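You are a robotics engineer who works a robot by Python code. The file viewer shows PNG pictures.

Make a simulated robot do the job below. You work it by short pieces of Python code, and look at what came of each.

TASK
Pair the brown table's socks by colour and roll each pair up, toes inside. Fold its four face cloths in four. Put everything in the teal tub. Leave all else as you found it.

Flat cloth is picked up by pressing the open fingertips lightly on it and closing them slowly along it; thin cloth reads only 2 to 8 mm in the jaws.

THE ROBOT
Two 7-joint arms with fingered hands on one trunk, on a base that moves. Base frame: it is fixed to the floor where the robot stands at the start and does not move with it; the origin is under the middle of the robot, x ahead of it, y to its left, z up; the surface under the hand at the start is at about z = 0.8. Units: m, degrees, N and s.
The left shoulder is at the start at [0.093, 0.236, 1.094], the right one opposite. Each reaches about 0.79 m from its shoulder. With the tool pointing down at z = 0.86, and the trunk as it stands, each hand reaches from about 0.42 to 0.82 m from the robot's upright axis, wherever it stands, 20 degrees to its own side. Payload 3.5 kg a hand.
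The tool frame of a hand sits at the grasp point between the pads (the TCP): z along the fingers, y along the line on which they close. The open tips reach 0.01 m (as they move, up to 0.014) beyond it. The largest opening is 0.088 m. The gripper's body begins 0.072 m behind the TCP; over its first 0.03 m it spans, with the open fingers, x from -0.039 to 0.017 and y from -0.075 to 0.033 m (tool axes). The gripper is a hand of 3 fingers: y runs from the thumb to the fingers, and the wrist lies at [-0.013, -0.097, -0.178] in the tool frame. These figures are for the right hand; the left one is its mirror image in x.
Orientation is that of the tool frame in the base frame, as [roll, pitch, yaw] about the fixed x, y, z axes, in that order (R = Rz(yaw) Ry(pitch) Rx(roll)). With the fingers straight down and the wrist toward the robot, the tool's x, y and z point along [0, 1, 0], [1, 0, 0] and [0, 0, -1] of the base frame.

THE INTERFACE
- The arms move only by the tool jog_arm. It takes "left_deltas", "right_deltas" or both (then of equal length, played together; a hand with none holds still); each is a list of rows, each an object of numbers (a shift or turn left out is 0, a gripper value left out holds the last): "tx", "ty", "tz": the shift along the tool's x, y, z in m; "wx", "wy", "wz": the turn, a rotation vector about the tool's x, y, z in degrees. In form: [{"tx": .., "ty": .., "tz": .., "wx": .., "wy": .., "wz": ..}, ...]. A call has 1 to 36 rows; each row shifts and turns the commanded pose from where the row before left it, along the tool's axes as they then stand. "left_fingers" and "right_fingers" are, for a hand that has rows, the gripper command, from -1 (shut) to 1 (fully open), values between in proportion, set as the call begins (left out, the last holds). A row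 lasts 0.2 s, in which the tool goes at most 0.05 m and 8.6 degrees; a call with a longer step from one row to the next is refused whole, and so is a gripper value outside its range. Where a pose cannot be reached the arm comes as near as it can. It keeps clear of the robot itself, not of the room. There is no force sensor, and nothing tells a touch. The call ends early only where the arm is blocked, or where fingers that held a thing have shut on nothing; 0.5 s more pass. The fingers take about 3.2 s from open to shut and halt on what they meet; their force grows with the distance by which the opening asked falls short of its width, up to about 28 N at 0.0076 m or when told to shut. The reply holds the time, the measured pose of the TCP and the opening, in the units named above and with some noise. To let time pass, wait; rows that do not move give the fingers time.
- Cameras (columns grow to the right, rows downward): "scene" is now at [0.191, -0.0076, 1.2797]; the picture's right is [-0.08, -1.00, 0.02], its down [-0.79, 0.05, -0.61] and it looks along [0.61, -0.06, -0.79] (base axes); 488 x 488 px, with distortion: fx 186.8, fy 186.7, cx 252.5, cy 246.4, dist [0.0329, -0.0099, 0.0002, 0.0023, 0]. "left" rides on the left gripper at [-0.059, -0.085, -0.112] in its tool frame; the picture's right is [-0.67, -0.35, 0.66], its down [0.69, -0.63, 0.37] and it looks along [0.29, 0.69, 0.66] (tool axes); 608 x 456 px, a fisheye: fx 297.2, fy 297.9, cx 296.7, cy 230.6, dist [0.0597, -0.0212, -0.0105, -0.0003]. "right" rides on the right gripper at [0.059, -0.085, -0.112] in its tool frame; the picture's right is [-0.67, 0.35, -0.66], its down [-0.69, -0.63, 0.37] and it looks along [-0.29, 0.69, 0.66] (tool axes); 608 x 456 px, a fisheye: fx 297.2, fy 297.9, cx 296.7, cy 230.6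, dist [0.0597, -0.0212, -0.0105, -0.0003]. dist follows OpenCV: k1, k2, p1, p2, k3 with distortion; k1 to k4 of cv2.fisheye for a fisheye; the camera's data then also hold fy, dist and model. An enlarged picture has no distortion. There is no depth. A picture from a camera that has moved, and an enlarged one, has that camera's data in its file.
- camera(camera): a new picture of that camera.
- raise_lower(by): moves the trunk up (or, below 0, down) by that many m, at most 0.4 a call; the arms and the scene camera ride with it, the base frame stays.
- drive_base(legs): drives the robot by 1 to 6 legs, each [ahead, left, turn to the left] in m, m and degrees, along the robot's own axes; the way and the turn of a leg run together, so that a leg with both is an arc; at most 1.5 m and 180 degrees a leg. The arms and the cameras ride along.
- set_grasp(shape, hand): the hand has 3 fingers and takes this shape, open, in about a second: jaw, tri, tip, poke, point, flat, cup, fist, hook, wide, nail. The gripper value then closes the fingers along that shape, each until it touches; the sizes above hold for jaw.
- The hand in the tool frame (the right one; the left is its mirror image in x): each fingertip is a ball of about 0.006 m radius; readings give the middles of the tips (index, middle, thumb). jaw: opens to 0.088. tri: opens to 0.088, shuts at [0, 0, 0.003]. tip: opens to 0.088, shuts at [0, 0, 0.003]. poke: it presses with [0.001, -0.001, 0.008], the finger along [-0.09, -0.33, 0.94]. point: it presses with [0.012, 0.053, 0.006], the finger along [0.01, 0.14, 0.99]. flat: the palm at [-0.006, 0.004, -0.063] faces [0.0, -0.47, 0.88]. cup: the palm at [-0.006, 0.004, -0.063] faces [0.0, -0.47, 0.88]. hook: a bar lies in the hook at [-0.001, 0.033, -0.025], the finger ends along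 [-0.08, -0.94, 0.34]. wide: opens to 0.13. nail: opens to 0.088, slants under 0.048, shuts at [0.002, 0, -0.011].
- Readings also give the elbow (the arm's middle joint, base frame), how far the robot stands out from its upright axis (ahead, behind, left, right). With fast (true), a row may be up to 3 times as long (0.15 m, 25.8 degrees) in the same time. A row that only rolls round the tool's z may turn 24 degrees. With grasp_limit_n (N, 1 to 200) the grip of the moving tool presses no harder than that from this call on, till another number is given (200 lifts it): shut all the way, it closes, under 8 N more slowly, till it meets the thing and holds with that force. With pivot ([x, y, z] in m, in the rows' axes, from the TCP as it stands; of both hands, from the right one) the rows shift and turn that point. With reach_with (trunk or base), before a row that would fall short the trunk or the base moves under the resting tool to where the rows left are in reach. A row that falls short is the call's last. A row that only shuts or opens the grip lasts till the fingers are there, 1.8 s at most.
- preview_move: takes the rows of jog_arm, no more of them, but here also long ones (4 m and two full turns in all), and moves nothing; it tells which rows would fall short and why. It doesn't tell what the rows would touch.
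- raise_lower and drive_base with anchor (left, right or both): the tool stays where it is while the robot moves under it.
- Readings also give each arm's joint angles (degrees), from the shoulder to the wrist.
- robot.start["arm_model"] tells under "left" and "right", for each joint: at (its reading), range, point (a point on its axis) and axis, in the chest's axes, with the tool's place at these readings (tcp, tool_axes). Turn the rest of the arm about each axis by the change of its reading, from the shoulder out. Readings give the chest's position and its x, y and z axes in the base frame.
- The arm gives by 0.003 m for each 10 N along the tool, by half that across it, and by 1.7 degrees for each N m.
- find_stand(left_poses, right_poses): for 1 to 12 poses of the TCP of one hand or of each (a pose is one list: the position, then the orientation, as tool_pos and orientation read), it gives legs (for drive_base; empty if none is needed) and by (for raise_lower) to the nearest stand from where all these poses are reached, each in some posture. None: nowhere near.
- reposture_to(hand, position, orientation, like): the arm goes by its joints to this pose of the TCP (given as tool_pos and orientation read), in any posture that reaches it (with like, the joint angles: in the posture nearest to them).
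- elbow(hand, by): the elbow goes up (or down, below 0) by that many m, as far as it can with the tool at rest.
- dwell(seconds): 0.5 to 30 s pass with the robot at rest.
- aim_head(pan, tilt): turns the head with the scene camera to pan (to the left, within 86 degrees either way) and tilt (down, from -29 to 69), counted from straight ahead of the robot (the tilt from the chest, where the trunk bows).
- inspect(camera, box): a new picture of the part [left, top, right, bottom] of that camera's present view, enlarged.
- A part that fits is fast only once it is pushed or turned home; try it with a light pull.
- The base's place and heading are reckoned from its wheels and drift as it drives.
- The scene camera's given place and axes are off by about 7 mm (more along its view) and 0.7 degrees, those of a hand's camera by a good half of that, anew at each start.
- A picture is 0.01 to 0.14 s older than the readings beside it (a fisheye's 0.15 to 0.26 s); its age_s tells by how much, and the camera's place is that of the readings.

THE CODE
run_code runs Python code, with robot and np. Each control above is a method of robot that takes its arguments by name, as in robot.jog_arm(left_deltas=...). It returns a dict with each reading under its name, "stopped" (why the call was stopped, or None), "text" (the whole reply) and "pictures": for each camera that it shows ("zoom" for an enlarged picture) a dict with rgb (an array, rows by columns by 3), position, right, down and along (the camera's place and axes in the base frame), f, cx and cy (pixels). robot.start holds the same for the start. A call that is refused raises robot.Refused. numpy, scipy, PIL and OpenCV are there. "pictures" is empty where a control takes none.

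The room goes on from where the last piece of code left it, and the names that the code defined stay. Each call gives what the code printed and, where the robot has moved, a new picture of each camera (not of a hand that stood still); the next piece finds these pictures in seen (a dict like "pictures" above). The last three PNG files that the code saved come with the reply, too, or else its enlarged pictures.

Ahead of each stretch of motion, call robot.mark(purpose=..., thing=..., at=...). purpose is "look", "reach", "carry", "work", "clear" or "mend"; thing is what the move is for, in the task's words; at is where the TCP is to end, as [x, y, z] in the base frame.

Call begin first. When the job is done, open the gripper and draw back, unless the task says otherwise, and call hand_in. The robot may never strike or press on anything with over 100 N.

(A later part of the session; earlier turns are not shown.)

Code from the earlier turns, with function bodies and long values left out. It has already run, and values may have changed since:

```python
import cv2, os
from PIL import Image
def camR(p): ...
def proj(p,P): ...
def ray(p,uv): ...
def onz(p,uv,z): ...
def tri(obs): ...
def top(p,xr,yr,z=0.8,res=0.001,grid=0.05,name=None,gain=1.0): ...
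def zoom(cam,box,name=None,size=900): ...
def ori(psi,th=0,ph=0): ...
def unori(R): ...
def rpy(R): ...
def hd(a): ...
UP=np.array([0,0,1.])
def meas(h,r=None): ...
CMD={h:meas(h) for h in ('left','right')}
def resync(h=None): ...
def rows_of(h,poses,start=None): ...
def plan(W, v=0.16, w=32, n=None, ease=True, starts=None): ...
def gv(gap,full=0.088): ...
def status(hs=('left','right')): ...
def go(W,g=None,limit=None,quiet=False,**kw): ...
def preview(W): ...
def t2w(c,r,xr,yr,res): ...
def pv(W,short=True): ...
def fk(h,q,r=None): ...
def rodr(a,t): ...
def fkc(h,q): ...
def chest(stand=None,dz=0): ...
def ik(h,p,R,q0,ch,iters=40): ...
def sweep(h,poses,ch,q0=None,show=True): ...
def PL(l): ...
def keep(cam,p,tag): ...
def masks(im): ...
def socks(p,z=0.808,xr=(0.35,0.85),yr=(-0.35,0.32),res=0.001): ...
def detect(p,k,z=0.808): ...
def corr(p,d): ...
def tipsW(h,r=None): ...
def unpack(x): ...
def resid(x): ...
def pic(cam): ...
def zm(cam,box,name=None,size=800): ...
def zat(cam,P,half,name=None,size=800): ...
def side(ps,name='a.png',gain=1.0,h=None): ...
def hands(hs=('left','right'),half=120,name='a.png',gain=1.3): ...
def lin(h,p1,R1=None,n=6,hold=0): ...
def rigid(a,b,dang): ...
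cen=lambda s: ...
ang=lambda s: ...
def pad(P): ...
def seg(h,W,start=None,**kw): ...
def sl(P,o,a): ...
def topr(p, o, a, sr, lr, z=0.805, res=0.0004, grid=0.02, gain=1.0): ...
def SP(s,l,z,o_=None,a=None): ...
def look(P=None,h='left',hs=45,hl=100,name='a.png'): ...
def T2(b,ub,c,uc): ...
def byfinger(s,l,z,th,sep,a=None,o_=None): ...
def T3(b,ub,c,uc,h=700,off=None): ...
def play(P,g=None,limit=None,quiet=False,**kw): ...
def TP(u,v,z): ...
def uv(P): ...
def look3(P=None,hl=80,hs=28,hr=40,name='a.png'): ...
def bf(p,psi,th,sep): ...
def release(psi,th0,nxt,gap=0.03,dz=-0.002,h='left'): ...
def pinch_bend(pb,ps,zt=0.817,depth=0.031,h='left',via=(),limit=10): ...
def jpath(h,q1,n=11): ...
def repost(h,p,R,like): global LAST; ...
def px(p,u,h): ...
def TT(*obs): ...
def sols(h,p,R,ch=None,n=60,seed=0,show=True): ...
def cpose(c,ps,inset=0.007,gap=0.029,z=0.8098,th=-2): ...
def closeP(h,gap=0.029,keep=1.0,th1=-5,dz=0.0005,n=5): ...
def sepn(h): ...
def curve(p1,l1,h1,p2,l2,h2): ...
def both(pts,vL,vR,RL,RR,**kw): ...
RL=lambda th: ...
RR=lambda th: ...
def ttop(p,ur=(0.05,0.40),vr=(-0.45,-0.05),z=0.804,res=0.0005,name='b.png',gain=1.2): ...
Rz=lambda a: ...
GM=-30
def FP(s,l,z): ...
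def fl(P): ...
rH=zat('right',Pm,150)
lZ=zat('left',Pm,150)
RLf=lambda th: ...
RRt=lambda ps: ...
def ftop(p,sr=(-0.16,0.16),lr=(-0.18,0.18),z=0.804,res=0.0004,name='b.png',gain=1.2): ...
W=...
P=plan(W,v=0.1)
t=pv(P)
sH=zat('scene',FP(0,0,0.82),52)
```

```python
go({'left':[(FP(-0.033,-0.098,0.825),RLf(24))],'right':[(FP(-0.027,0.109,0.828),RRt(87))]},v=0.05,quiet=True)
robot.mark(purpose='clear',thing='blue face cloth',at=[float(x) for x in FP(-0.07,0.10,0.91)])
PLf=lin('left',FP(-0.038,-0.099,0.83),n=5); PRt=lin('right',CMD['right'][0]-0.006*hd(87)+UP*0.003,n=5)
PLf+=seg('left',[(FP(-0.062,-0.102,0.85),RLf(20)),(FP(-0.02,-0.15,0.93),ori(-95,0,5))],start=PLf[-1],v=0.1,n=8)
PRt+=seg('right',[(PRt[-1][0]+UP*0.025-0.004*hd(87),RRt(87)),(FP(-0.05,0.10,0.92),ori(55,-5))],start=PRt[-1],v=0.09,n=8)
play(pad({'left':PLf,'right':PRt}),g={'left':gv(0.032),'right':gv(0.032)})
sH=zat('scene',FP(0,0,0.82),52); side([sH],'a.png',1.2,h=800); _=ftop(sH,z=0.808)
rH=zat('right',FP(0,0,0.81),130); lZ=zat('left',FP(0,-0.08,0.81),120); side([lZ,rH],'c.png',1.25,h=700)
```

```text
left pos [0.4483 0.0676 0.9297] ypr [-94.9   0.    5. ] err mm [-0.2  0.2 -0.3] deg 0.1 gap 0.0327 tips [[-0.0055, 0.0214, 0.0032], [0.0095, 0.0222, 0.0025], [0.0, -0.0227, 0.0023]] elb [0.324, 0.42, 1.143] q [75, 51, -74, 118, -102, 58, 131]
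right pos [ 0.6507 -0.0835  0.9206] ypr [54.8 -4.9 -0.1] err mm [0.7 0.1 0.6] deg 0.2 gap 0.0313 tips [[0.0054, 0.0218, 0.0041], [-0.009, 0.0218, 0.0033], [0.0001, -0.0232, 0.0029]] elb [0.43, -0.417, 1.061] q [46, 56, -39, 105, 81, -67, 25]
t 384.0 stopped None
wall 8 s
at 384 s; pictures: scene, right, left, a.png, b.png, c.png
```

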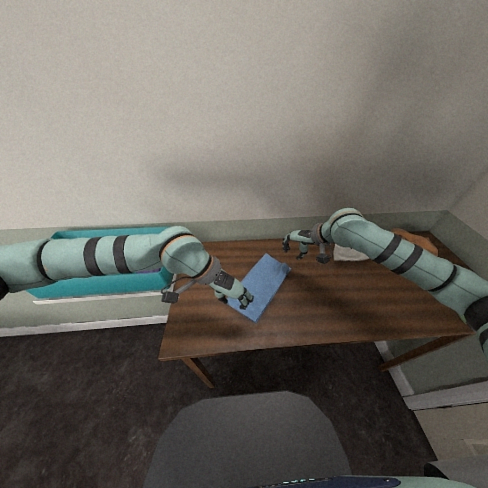

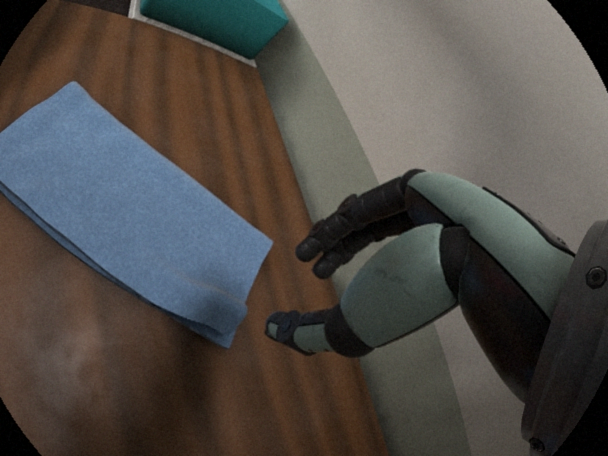

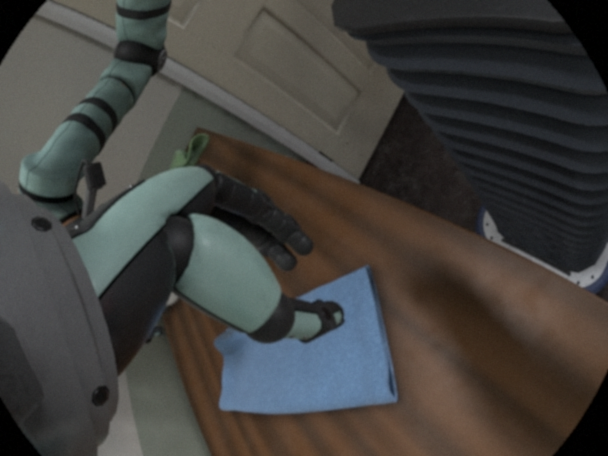

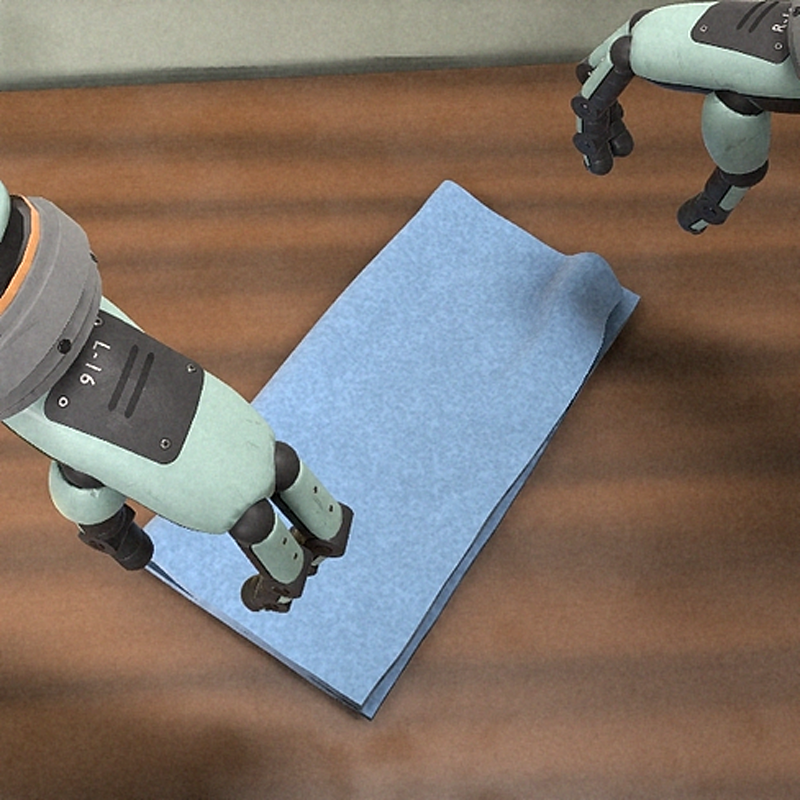

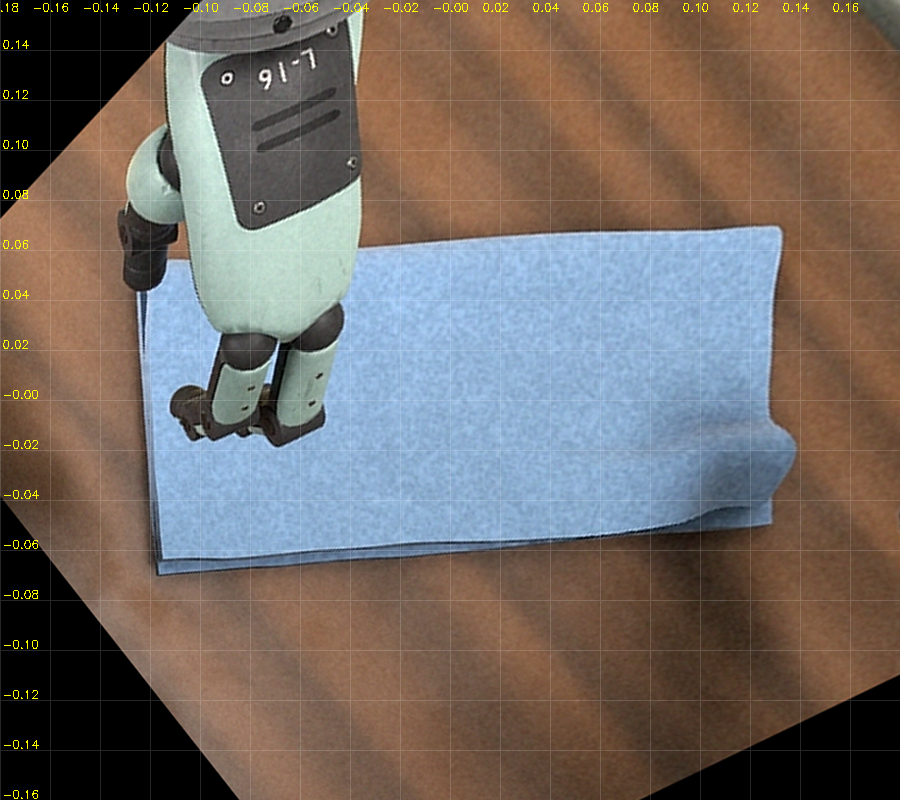

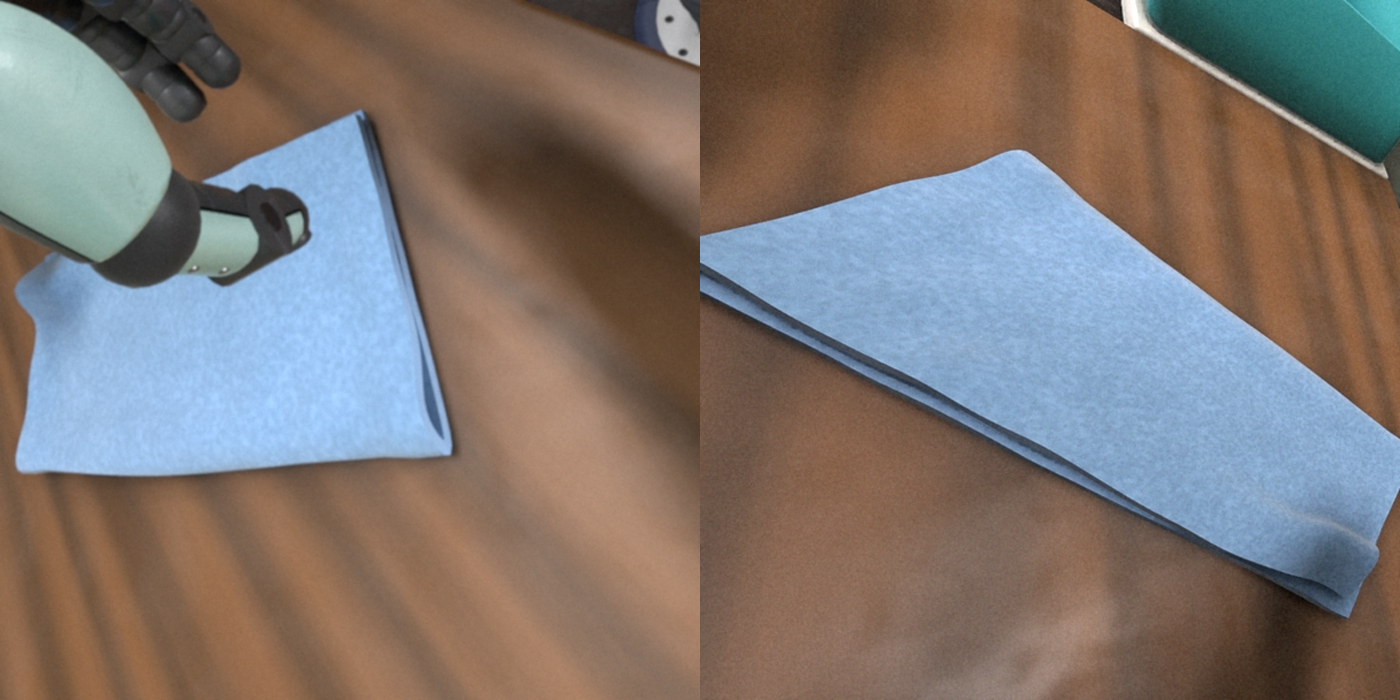

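```python
print('L');_=sweep('left',[(FP(-0.02,-0.10,0.815),ori(-26,-2)),(FP(-0.015,0,0.91),ori(-26,5)),(FP(-0.005,0.115,0.835),ori(-26,0)),(FP(-0.005,0.115,0.835),ori(-26,25))],chest(),[70,50,-70,110,70,-60,60])
print('R');_=sweep('right',[(FP(-0.04,0.0,0.92),ori(15,-2)),(FP(-0.02,-0.10,0.815),ori(-26,-2)),(FP(-0.015,0,0.91),ori(-26,5)),(FP(-0.005,0.115,0.835),ori(-26,25))],chest())
print('R2');_=sweep('right',[(FP(0,0.11,0.815),ori(120,-2)),(FP(0,0.11,0.815),ori(145,-2)),(FP(-0.015,0,0.91),ori(145,5)),(FP(-0.02,-0.10,0.835),ori(145,25))],chest())
print(pv({'right':[(FP(-0.02,-0.10,0.86),ori(-26,-2)),(FP(-0.02,-0.10,0.815),ori(-26,-2)),(FP(-0.015,0,0.91),ori(-26,5)),(FP(-0.005,0.115,0.835),ori(-26,25))]})[:500])
```

```text
L
l [0.492 0.042 0.815] [-26.  -2.   0.] err 0.000 [56, 34, -75, 112, 44, -75, 78] elb [0.31 0.37 1.02] wr [0.4  0.1  0.99]
l [ 0.581 -0.003  0.91 ] [-26.   5.   0.] err 0.000 [76, 24, -69, 92, 73, -81, 70] elb [0.38 0.3  1.1 ] wr [0.51 0.04 1.1 ]
l [ 0.685 -0.052  0.835] [-26.   0.   0.] err 0.000 [78, 1, -72, 44, 68, -52, 41] elb [0.39 0.18 1.08] wr [0.6  0.   1.01]
l [ 0.685 -0.052  0.835] [-26.  25.   0.] err 0.044 [87, -16, -67, 9, 92, -71, 23] elb [0.37 0.09 1.11] wr [ 0.63 -0.02  1.03]
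R
r [ 0.568 -0.025  0.92 ] [15. -2.  0.] err 0.000 [54, 43, -54, 122, 65, -113, 110] elb [ 0.46 -0.35  1.04] wr [ 0.47 -0.06  1.09]
r [0.492 0.042 0.815] [-26.  -2.   0.] err 0.000 [17, -14, -38, 99, 4, -132, 116] elb [ 0.24 -0.15  0.89] wr [0.39 0.08 0.99]
r [ 0.581 -0.003  0.91 ] [-26.   5.   0.] err 0.000 [34, -17, -12, 102, 16, -143, 101] elb [ 0.31 -0.11  0.93] wr [0.5  0.02 1.1 ]
r [ 0.685 -0.052  0.835] [-26.  25.   0.] err 0.000 [50, 3, 0, 68, 42, -126, 95] elb [ 0.42 -0.18  0.97] wr [ 0.67 -0.06  1.04]
R2
r [ 0.684 -0.045  0.815] [120.  -2.   0.] err 0.000 [64, 19, -24, 29, 111, -108, -67] elb [ 0.48 -0.22  1.05] wr [ 0.75 -0.13  0.99]
r [ 0.684 -0.045  0.815] [145.  -2.   0.] err 0.026 [68, 12, 0, 22, 90, -129, -79] elb [ 0.48 -0.19  1.07] wr [ 0.75 -0.11  1.  ]
r [ 0.581 -0.003  0.91 ] [145.   5.   0.] err 0.000 [65, 32, -48, 76, 133, -116, -43] elb [ 0.49 -0.27  1.07] wr [ 0.65 -0.04  1.1 ]
r [0.492 0.042 0.835] [145.  25.   0.] err 0.000 [67, 26, -69, 93, 105, -99, -25] elb [ 0.48 -0.24  1.05] wr [0.51 0.05 1.04]
right hand would fall short: row 1, 2, 3 (row 1: the arm would meet the other arm; short by 0.052 m and 20.0 degrees; another posture of the arm reaches the last pose; with reach_with the robot looks for a place from which the rows are in reach)
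at 384 s; pictures: scene
```

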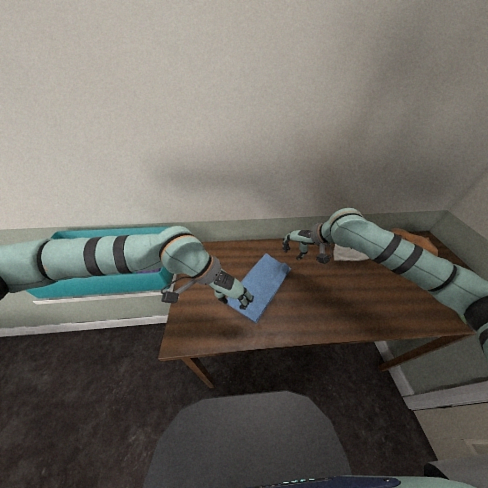

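```python
P=plan({'right':[(TP(0.23,-0.56,0.98),ori(15,-5))]},v=0.16)
_=sweep('right',P['right'][1::2],chest())
robot.mark(purpose='clear',thing='blue face cloth',at=[float(x) for x in TP(0.23,-0.56,0.98)])
play(P)
pre=FP(0.003,0.10,0.87); q1,e,pts=ik('left',pre,ori(-26,4),[75,10,-70,60,68,-55,45],chest());print(q1.round(0),e)
jpath('left',q1)
```

```text
r [ 0.656 -0.116  0.933] [46. -5.  0.] err 0.000 [44, 60, -37, 108, 79, -67, 34] elb [ 0.42 -0.44  1.07] wr [ 0.59 -0.21  1.1 ]
r [ 0.663 -0.16   0.95 ] [35. -5.  0.] err 0.000 [42, 66, -34, 111, 76, -69, 46] elb [ 0.4  -0.46  1.09] wr [ 0.58 -0.23  1.12]
r [ 0.67  -0.204  0.967] [24. -5.  0.] err 0.000 [40, 72, -32, 113, 74, -72, 58] elb [ 0.39 -0.48  1.11] wr [ 0.57 -0.26  1.14]
r [ 0.676 -0.237  0.98 ] [15. -5.  0.] err 0.000 [39, 77, -31, 114, 74, -74, 66] elb [ 0.38 -0.49  1.13] wr [ 0.57 -0.28  1.15]
right pos [ 0.6763 -0.2372  0.9805] ypr [14.8 -5.3  0.2] err mm [ 0.2 -0.3  0.5] deg 0.4 gap 0.0313 tips [[0.0054, 0.0218, 0.0041], [-0.009, 0.0218, 0.0033], [0.0001, -0.0232, 0.0029]] elb [0.379, -0.494, 1.128] q [38, 76, -28, 115, 74, -75, 66]
t 386.0 stopped None
wall 2 s
[ 81.   6. -70.  51.  75. -62.  44.] 5.12784131993562e-13
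0.0 [0.444 0.066 0.931] [-95.   0.   5.] elb [0.32 0.42 1.14]
0.1 [0.464 0.013 0.956] [-96. -14.   6.] elb [0.34 0.4  1.14]
0.2 [ 0.497 -0.032  0.987] [-94. -27.   8.] elb [0.35 0.38 1.13]
0.3 [ 0.543 -0.064  1.017] [-87. -38.   9.] elb [0.36 0.36 1.12]
0.4 [ 0.598 -0.079  1.037] [-76. -46.   9.] elb [0.37 0.34 1.12]
0.5 [ 0.653 -0.08   1.04 ] [-61. -49.   5.] elb [0.38 0.32 1.11]
0.6 [ 0.699 -0.07   1.025] [-45. -46.   1.] elb [0.39 0.3  1.11]
0.7 [ 0.728 -0.055  0.992] [-34. -37.  -1.] elb [0.39 0.27 1.11]
0.8 [ 0.733 -0.042  0.949] [-27. -26.  -0.] elb [0.4  0.25 1.1 ]
0.9 [ 0.715 -0.036  0.906] [-24. -11.   1.] elb [0.4  0.23 1.1 ]
1.0 [ 0.676 -0.038  0.87 ] [-26.   4.   0.] elb [0.4 0.2 1.1]
at 386 s; pictures: scene, right
```

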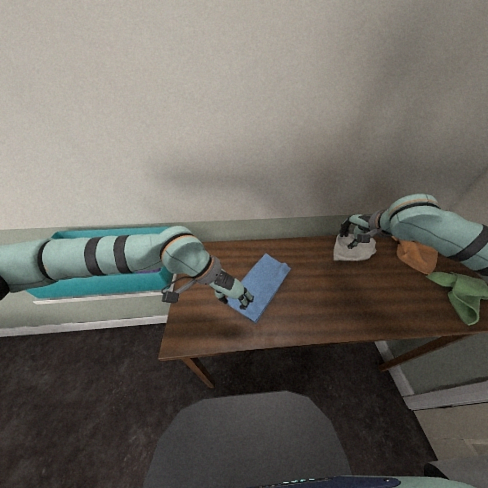

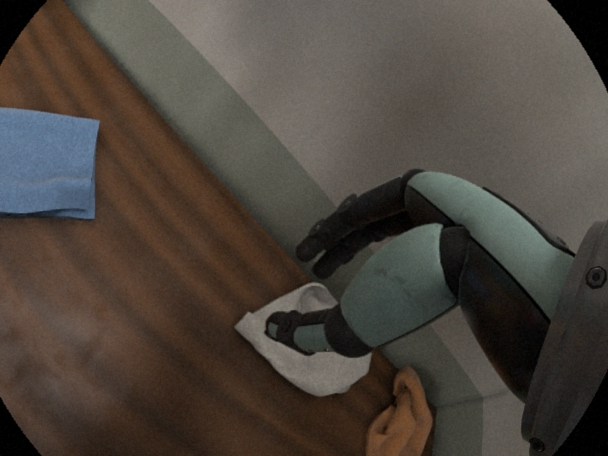

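```python
robot.mark(purpose='reach',thing='blue face cloth',at=[float(x) for x in FP(0.003,0.113,0.813)])
repost('left',pre,ori(-26,4),q1)
rH=zat('right',FP(0,0.1,0.81),60); lZ=zat('left',FP(0,0.1,0.81),130)
side([lZ,rH],'a.png',1.3,h=700)
im=np.hstack([ftop(lZ,(-0.08,0.1),(0.04,0.18),z=0.806,res=0.00025,name=None),ftop(rH,(-0.08,0.1),(0.04,0.18),z=0.806,res=0.00025,name=None)]);Image.fromarray(im).save('b.png')
print(pv({'left':[(FP(0.003,0.115,0.812),ori(-26,8))]})[:300])
```

```text
left pos [ 0.6771 -0.0377  0.8692] ypr [-26.1   3.8  -0.1] err mm [ 0.6  0.  -0.8] deg 0.2 gap 0.0327 tips [[-0.0055, 0.0214, 0.0032], [0.0095, 0.0222, 0.0025], [0.0, -0.0227, 0.0023]] elb [0.396, 0.208, 1.093] q [80, 6, -68, 54, 72, -63, 46]
t 389.2 stopped None
left hand would fall short: row 1 (row 1: the arm is stretched; short by 0.004 m and 0.0 degrees; the last pose is in reach with the trunk moved by -0.1 m; with reach_with the robot looks for a place from which the rows are in reach)
at 389 s; pictures: scene, left, a.png, b.png
```

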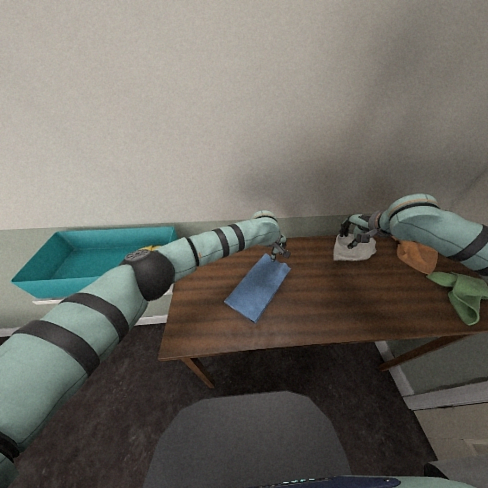

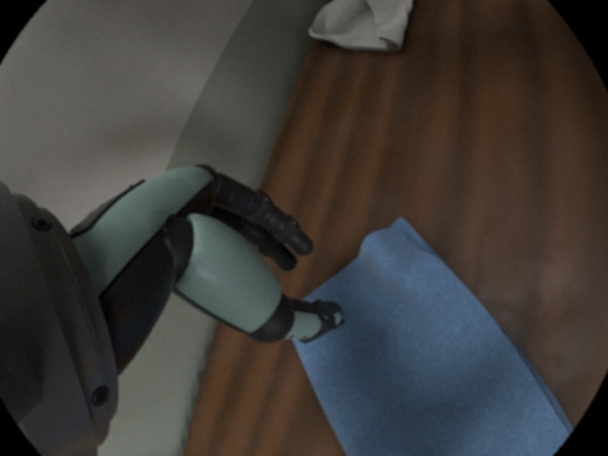

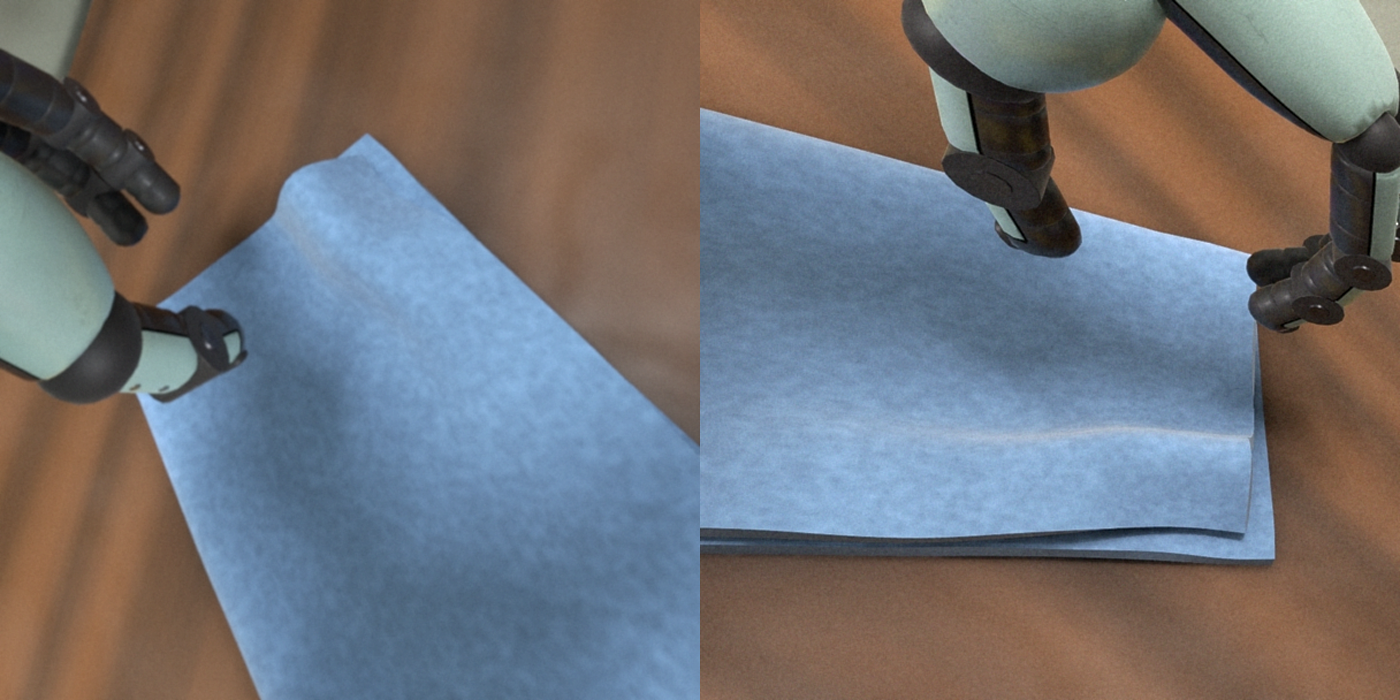

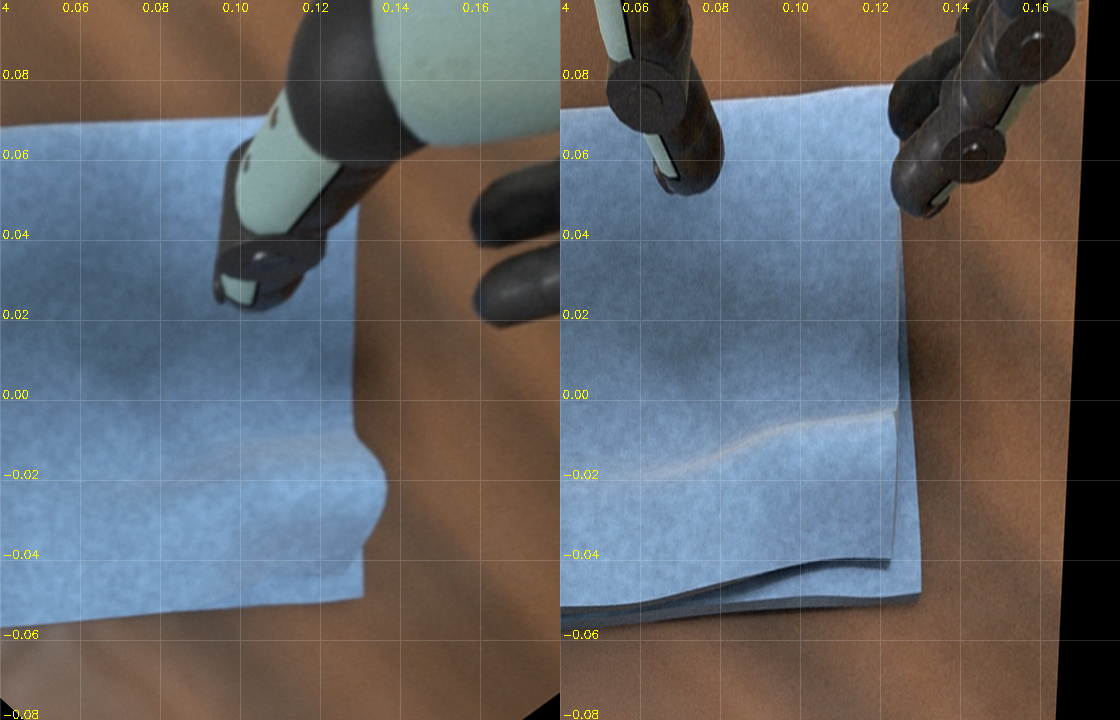

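```python
for th in (7,5,3):
    for ps in (-26,-32):
        p,R=bf(FP(0.003,0.135,0.807),ps,th,0.0445)
        print(th,ps,fl(p),pv({'left':[(p+UP*0.02,R),(p,R)]})[:110])
```

```text
7 -26 [[0.0015 0.1133 0.8127]] every row is in reach
7 -32 [[0.0038 0.1133 0.8127]] every row is in reach
5 -26 [[0.0015 0.1131 0.8119]] every row is in reach
5 -32 [[0.0038 0.1131 0.8119]] every row is in reach
3 -26 [[0.0015 0.113  0.8112]] every row is in reach
3 -32 [[0.0038 0.113  0.8112]] every row is in reach
at 389 s; pictures: scene
```

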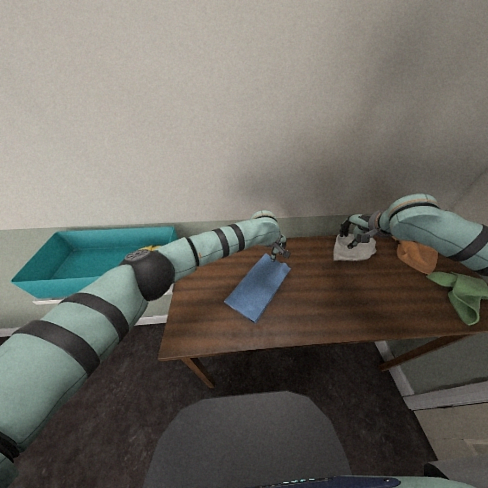

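```python
def edge_pinch(h,f0,ps,th0,th1,sep0,sep1=0.02,limit=12,via=(),n=5,dz=0.001):
    p,R=bf(f0,ps,th0,sep0)
    go({h:list(via)+[(p+UP*0.02,R),(p,R)]},v=0.07,quiet=True,g={h:gv(sep0-0.012)})
    print('down',(meas(h)[0]-CMD[h][0]).round(4),tipsW(h).round(4).tolist())
    P=[bf(f0-(sep0-sep1)*u*hd(ps)+UP*dz*u,ps,th0+(th1-th0)*u,sep0-(sep0-sep1)*u) for u in np.arange(1,n+1)/n]
    play({h:P+[P[-1]]},g={h:-1},limit=limit); print(sepn(h))
edge_pinch('left',FP(0.004,0.135,0.807),-27,6,10,0.0445)
rH=zat('right',FP(0,0.11,0.815),45); lZ=zat('left',FP(0,0.1,0.81),110); side([lZ,rH],'a.png',1.3,h=700)
```

```text
down [ 0.0009 -0.0002  0.0001] [[0.7048, -0.0592, 0.8069], [0.7124, -0.0462, 0.8075], [0.6684, -0.0343, 0.8126]]
left pos [ 0.6784 -0.0394  0.8137] ypr [-26.8   9.9   0.1] err mm [ 1.3 -0.4  1. ] deg 0.2 gap 0.0 tips [[-0.006, 0.0052, 0.0045], [0.0089, 0.0045, 0.0062], [-0.0003, -0.0116, 0.0037]] elb [0.388, 0.143, 1.094] q [84, -6, -80, 27, 91, -54, 28]
t 392.6 stopped None
wall 6 s
(array([17.8, 18.7]), 0.0)
at 393 s; pictures: scene, left, a.png
```

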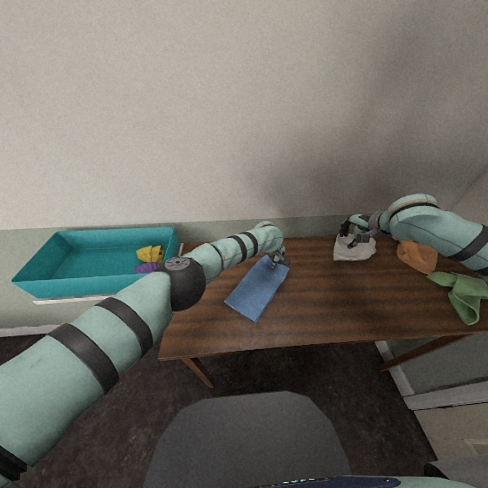

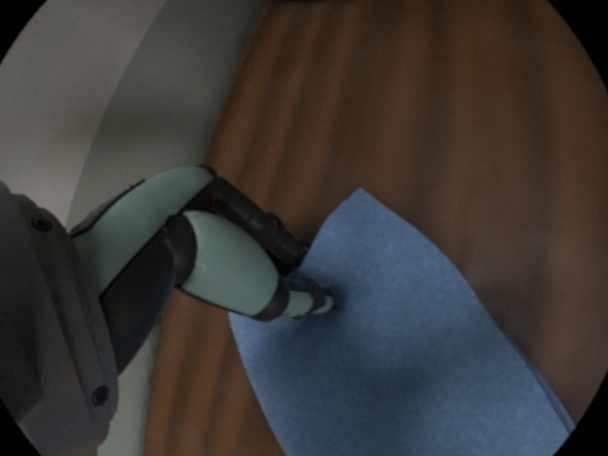

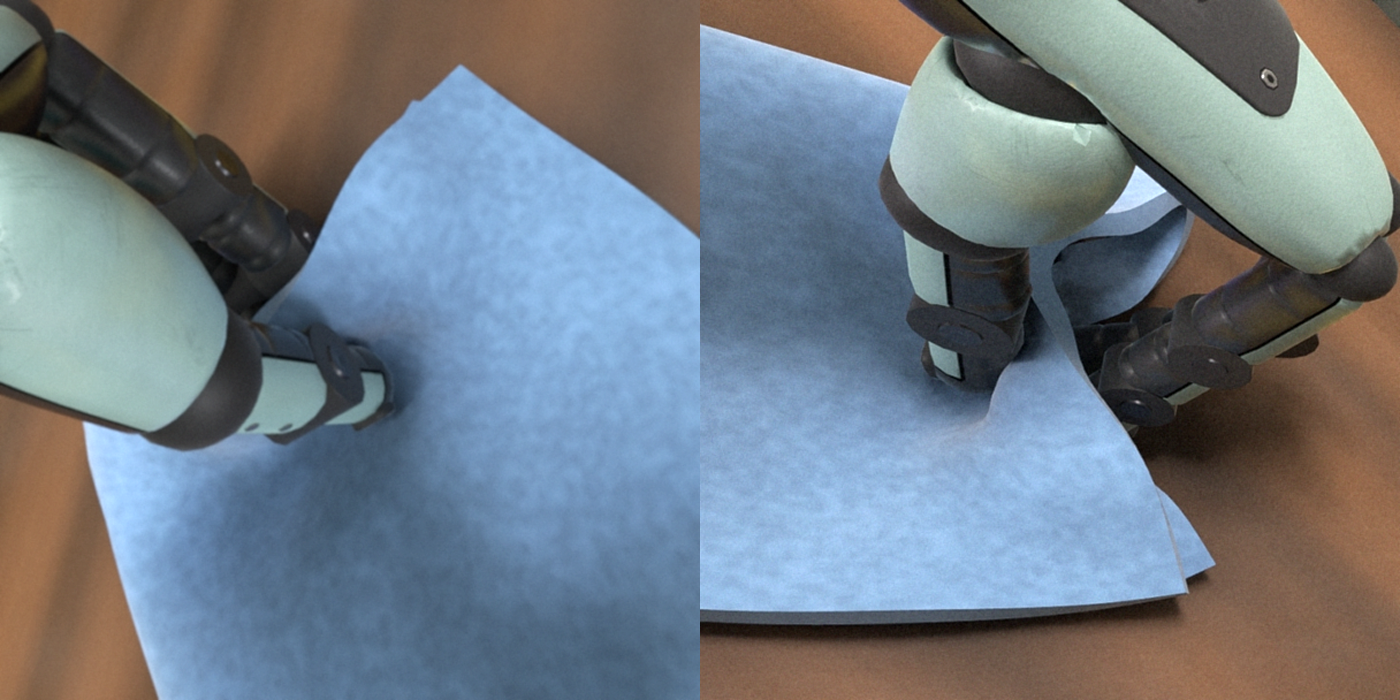

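```python
robot.mark(purpose='work',thing='blue face cloth',at=[float(x) for x in FP(-0.012,-0.09,0.835)])
go({'left':[(FP(0.002,0.097,0.828),ori(-27,6)),(FP(0.001,0.075,0.862),ori(-26,-4))]},v=0.07)
print(sepn('left'))
rH=zat('right',FP(0,0.07,0.84),55); side([rH],'a.png',1.3,h=800)
```

```text
left pos [ 0.6536 -0.0274  0.8623] ypr [-26.2  -3.9  -0.1] err mm [-0.2 -0.4  0.3] deg 0.2 gap 0.0 tips [[-0.0071, -0.0008, 0.0008], [0.0116, 0.0027, 0.0051], [0.0019, -0.0113, 0.0043]] elb [0.401, 0.256, 1.126] q [85, 17, -88, 72, 63, -49, 67]
t 394.7 stopped None
wall 7 s
(array([14.3, 17.1]), 0.0)
at 395 s; pictures: scene, left, a.png
```

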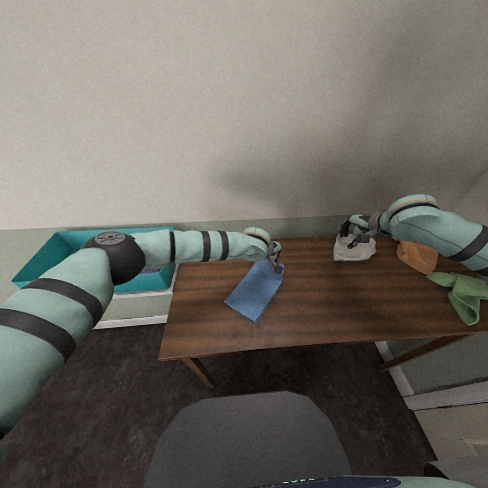

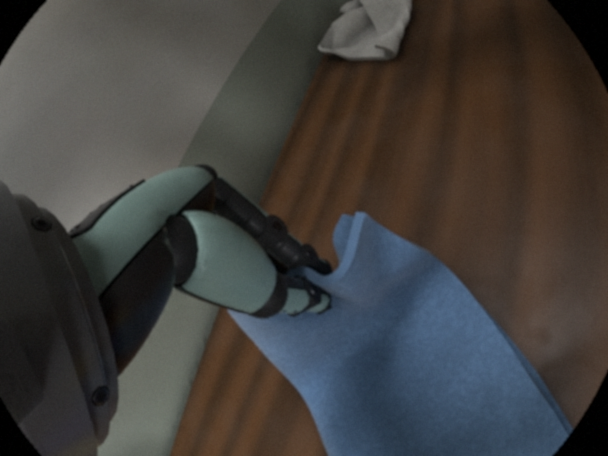

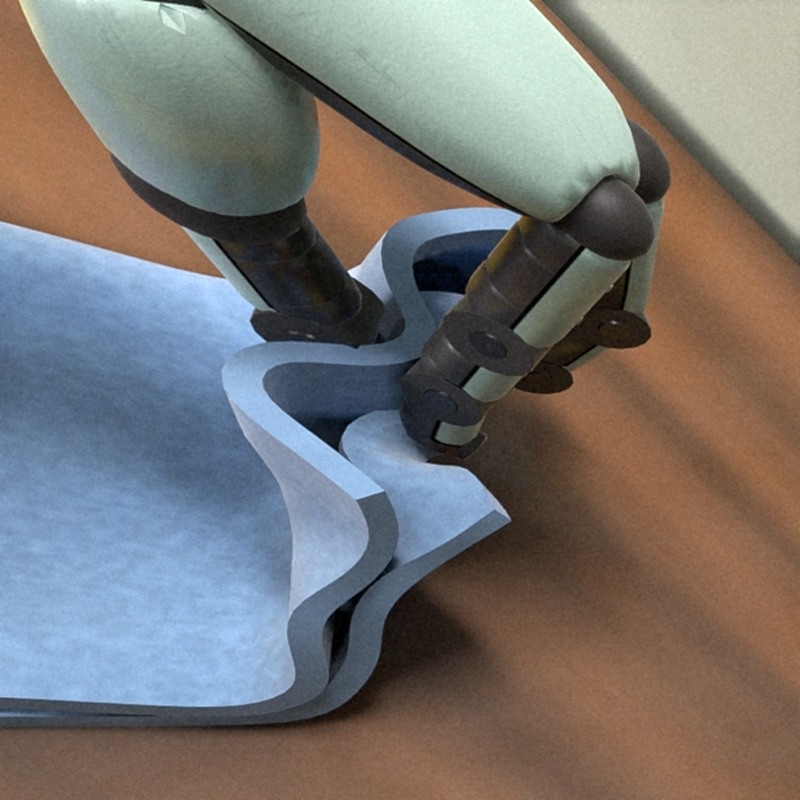

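```python
P=plan({'left':[(FP(-0.002,0.035,0.89),ori(-26,-13)),(FP(-0.006,-0.02,0.89),ori(-26,-22)),(FP(-0.011,-0.065,0.862),ori(-26,-29)),(FP(-0.013,-0.083,0.838),ori(-26,-32))]},v=0.09)
t=pv(P);print(t[:300])
if t.startswith('every'): play(P)
print(sepn('left'))
sH=zat('scene',FP(0,-0.05,0.82),35); rH=zat('right',FP(0,-0.06,0.82),50); lZ=zat('left',FP(0,-0.07,0.82),170); side([sH,rH],'a.png',1.3,h=800); side([lZ],'b.png',1.3,h=700)
```

```text
every row is in reach
left pos [0.5094 0.0406 0.8379] ypr [-26.1 -31.6   0.4] err mm [-0.6  0.7 -0.1] deg 0.5 gap 0.0 tips [[-0.0069, 0.0002, 0.0035], [0.0117, 0.0029, 0.005], [0.0017, -0.0098, 0.0039]] elb [0.275, 0.396, 1.01] q [50, 40, -84, 117, -8, -60, 102]
t 397.6 stopped None
wall 10 s
(array([13.2, 16.2]), 0.0)
at 398 s; pictures: scene, left, a.png, b.png
```

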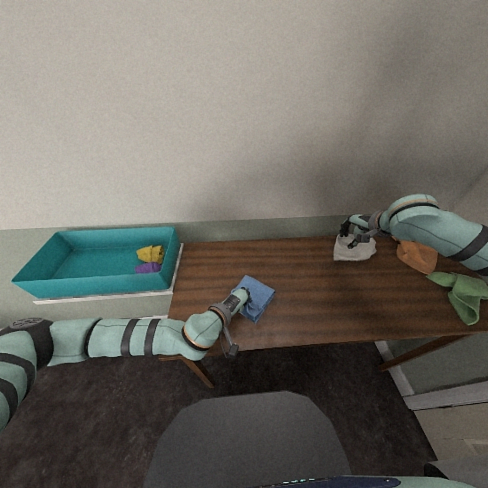

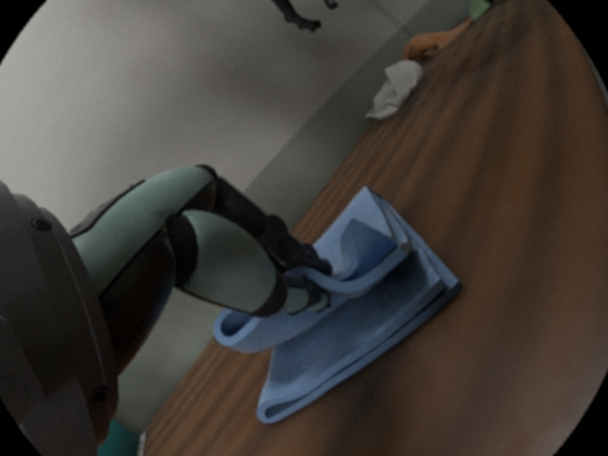

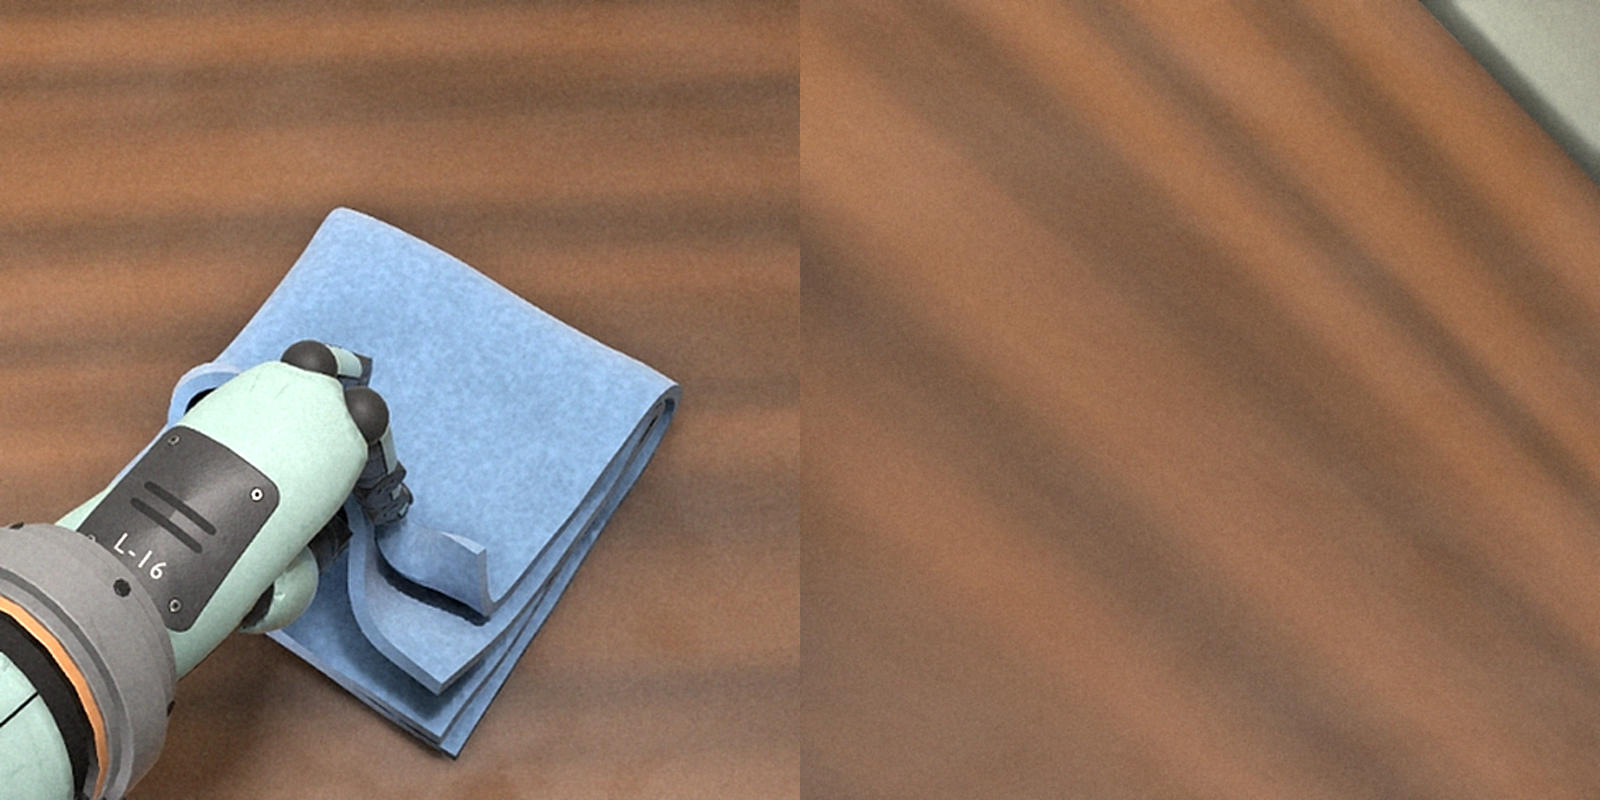

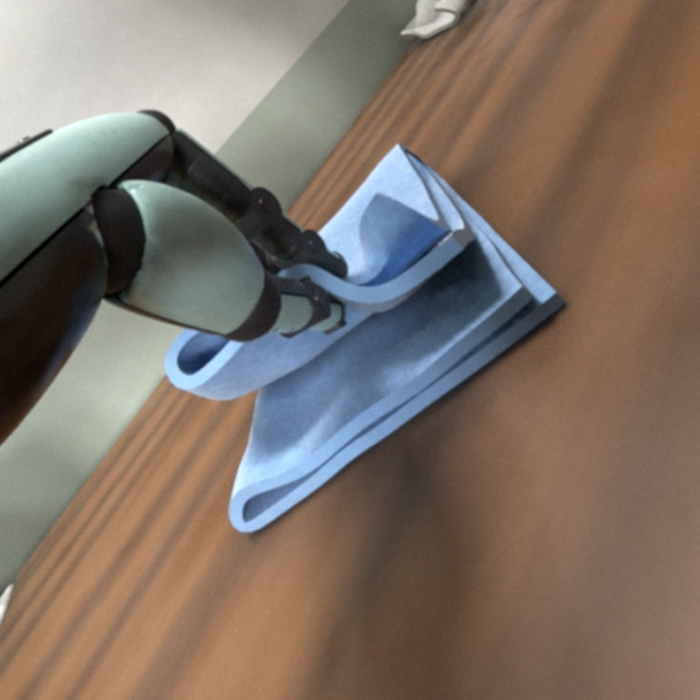

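```python
print(fl(onz(sH,px(sH,[[340,208],[680,385]],800),0.816)),fl(onz(sH,px(sH,[[457,757]],800),0.803)))
print(fl(tipsW('left')))
robot.mark(purpose='clear',thing='blue face cloth',at=[float(x) for x in FP(-0.012,-0.12,0.90)])
f=lambda l,z,th,sep:bf(FP(-0.011,l,z),-26,th,sep)
P=[f(-0.077,0.836,-29,0.018),f(-0.076,0.834,-25,0.024),f(-0.075,0.832,-21,0.03),f(-0.076,0.83,-17,0.034),f(-0.082,0.828,-15,0.036)]
P+=seg('left',[f(-0.105,0.826,-14,0.036),f(-0.128,0.828,-14,0.036),f(-0.135,0.86,-10,0.036),f(-0.10,0.915,-3,0.036)],start=P[-1],v=0.07)
play({'left':P},g={'left':gv(0.024)})
sH=zat('scene',FP(0,-0.05,0.82),30); lZ=zat('left',FP(0,-0.06,0.82),130); side([sH,lZ],'a.png',1.3,h=800); _=ftop(sH,(-0.1,0.1),(-0.16,0.04),z=0.812,res=0.0003)
```

```text
[[ 0.0613 -0.0053  0.816 ]
 [-0.0576  0.0085  0.816 ]] [[-0.069  -0.1152  0.803 ]]
[[-0.0194 -0.0813  0.835 ]
 [-0.0007 -0.0796  0.8352]
 [-0.0114 -0.0903  0.8295]]
left pos [0.4797 0.0582 0.9178] ypr [-25.9  -3.   -0.1] err mm [-0.3  0.1  0.7] deg 0.1 gap 0.0246 tips [[-0.005, 0.018, 0.0034], [0.0088, 0.019, 0.0033], [-0.0002, -0.0194, 0.002]] elb [0.344, 0.397, 1.138] q [78, 45, -82, 128, 57, -78, 94]
t 401.3 stopped None
wall 9 s
at 401 s; pictures: scene, left, a.png, b.png
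```

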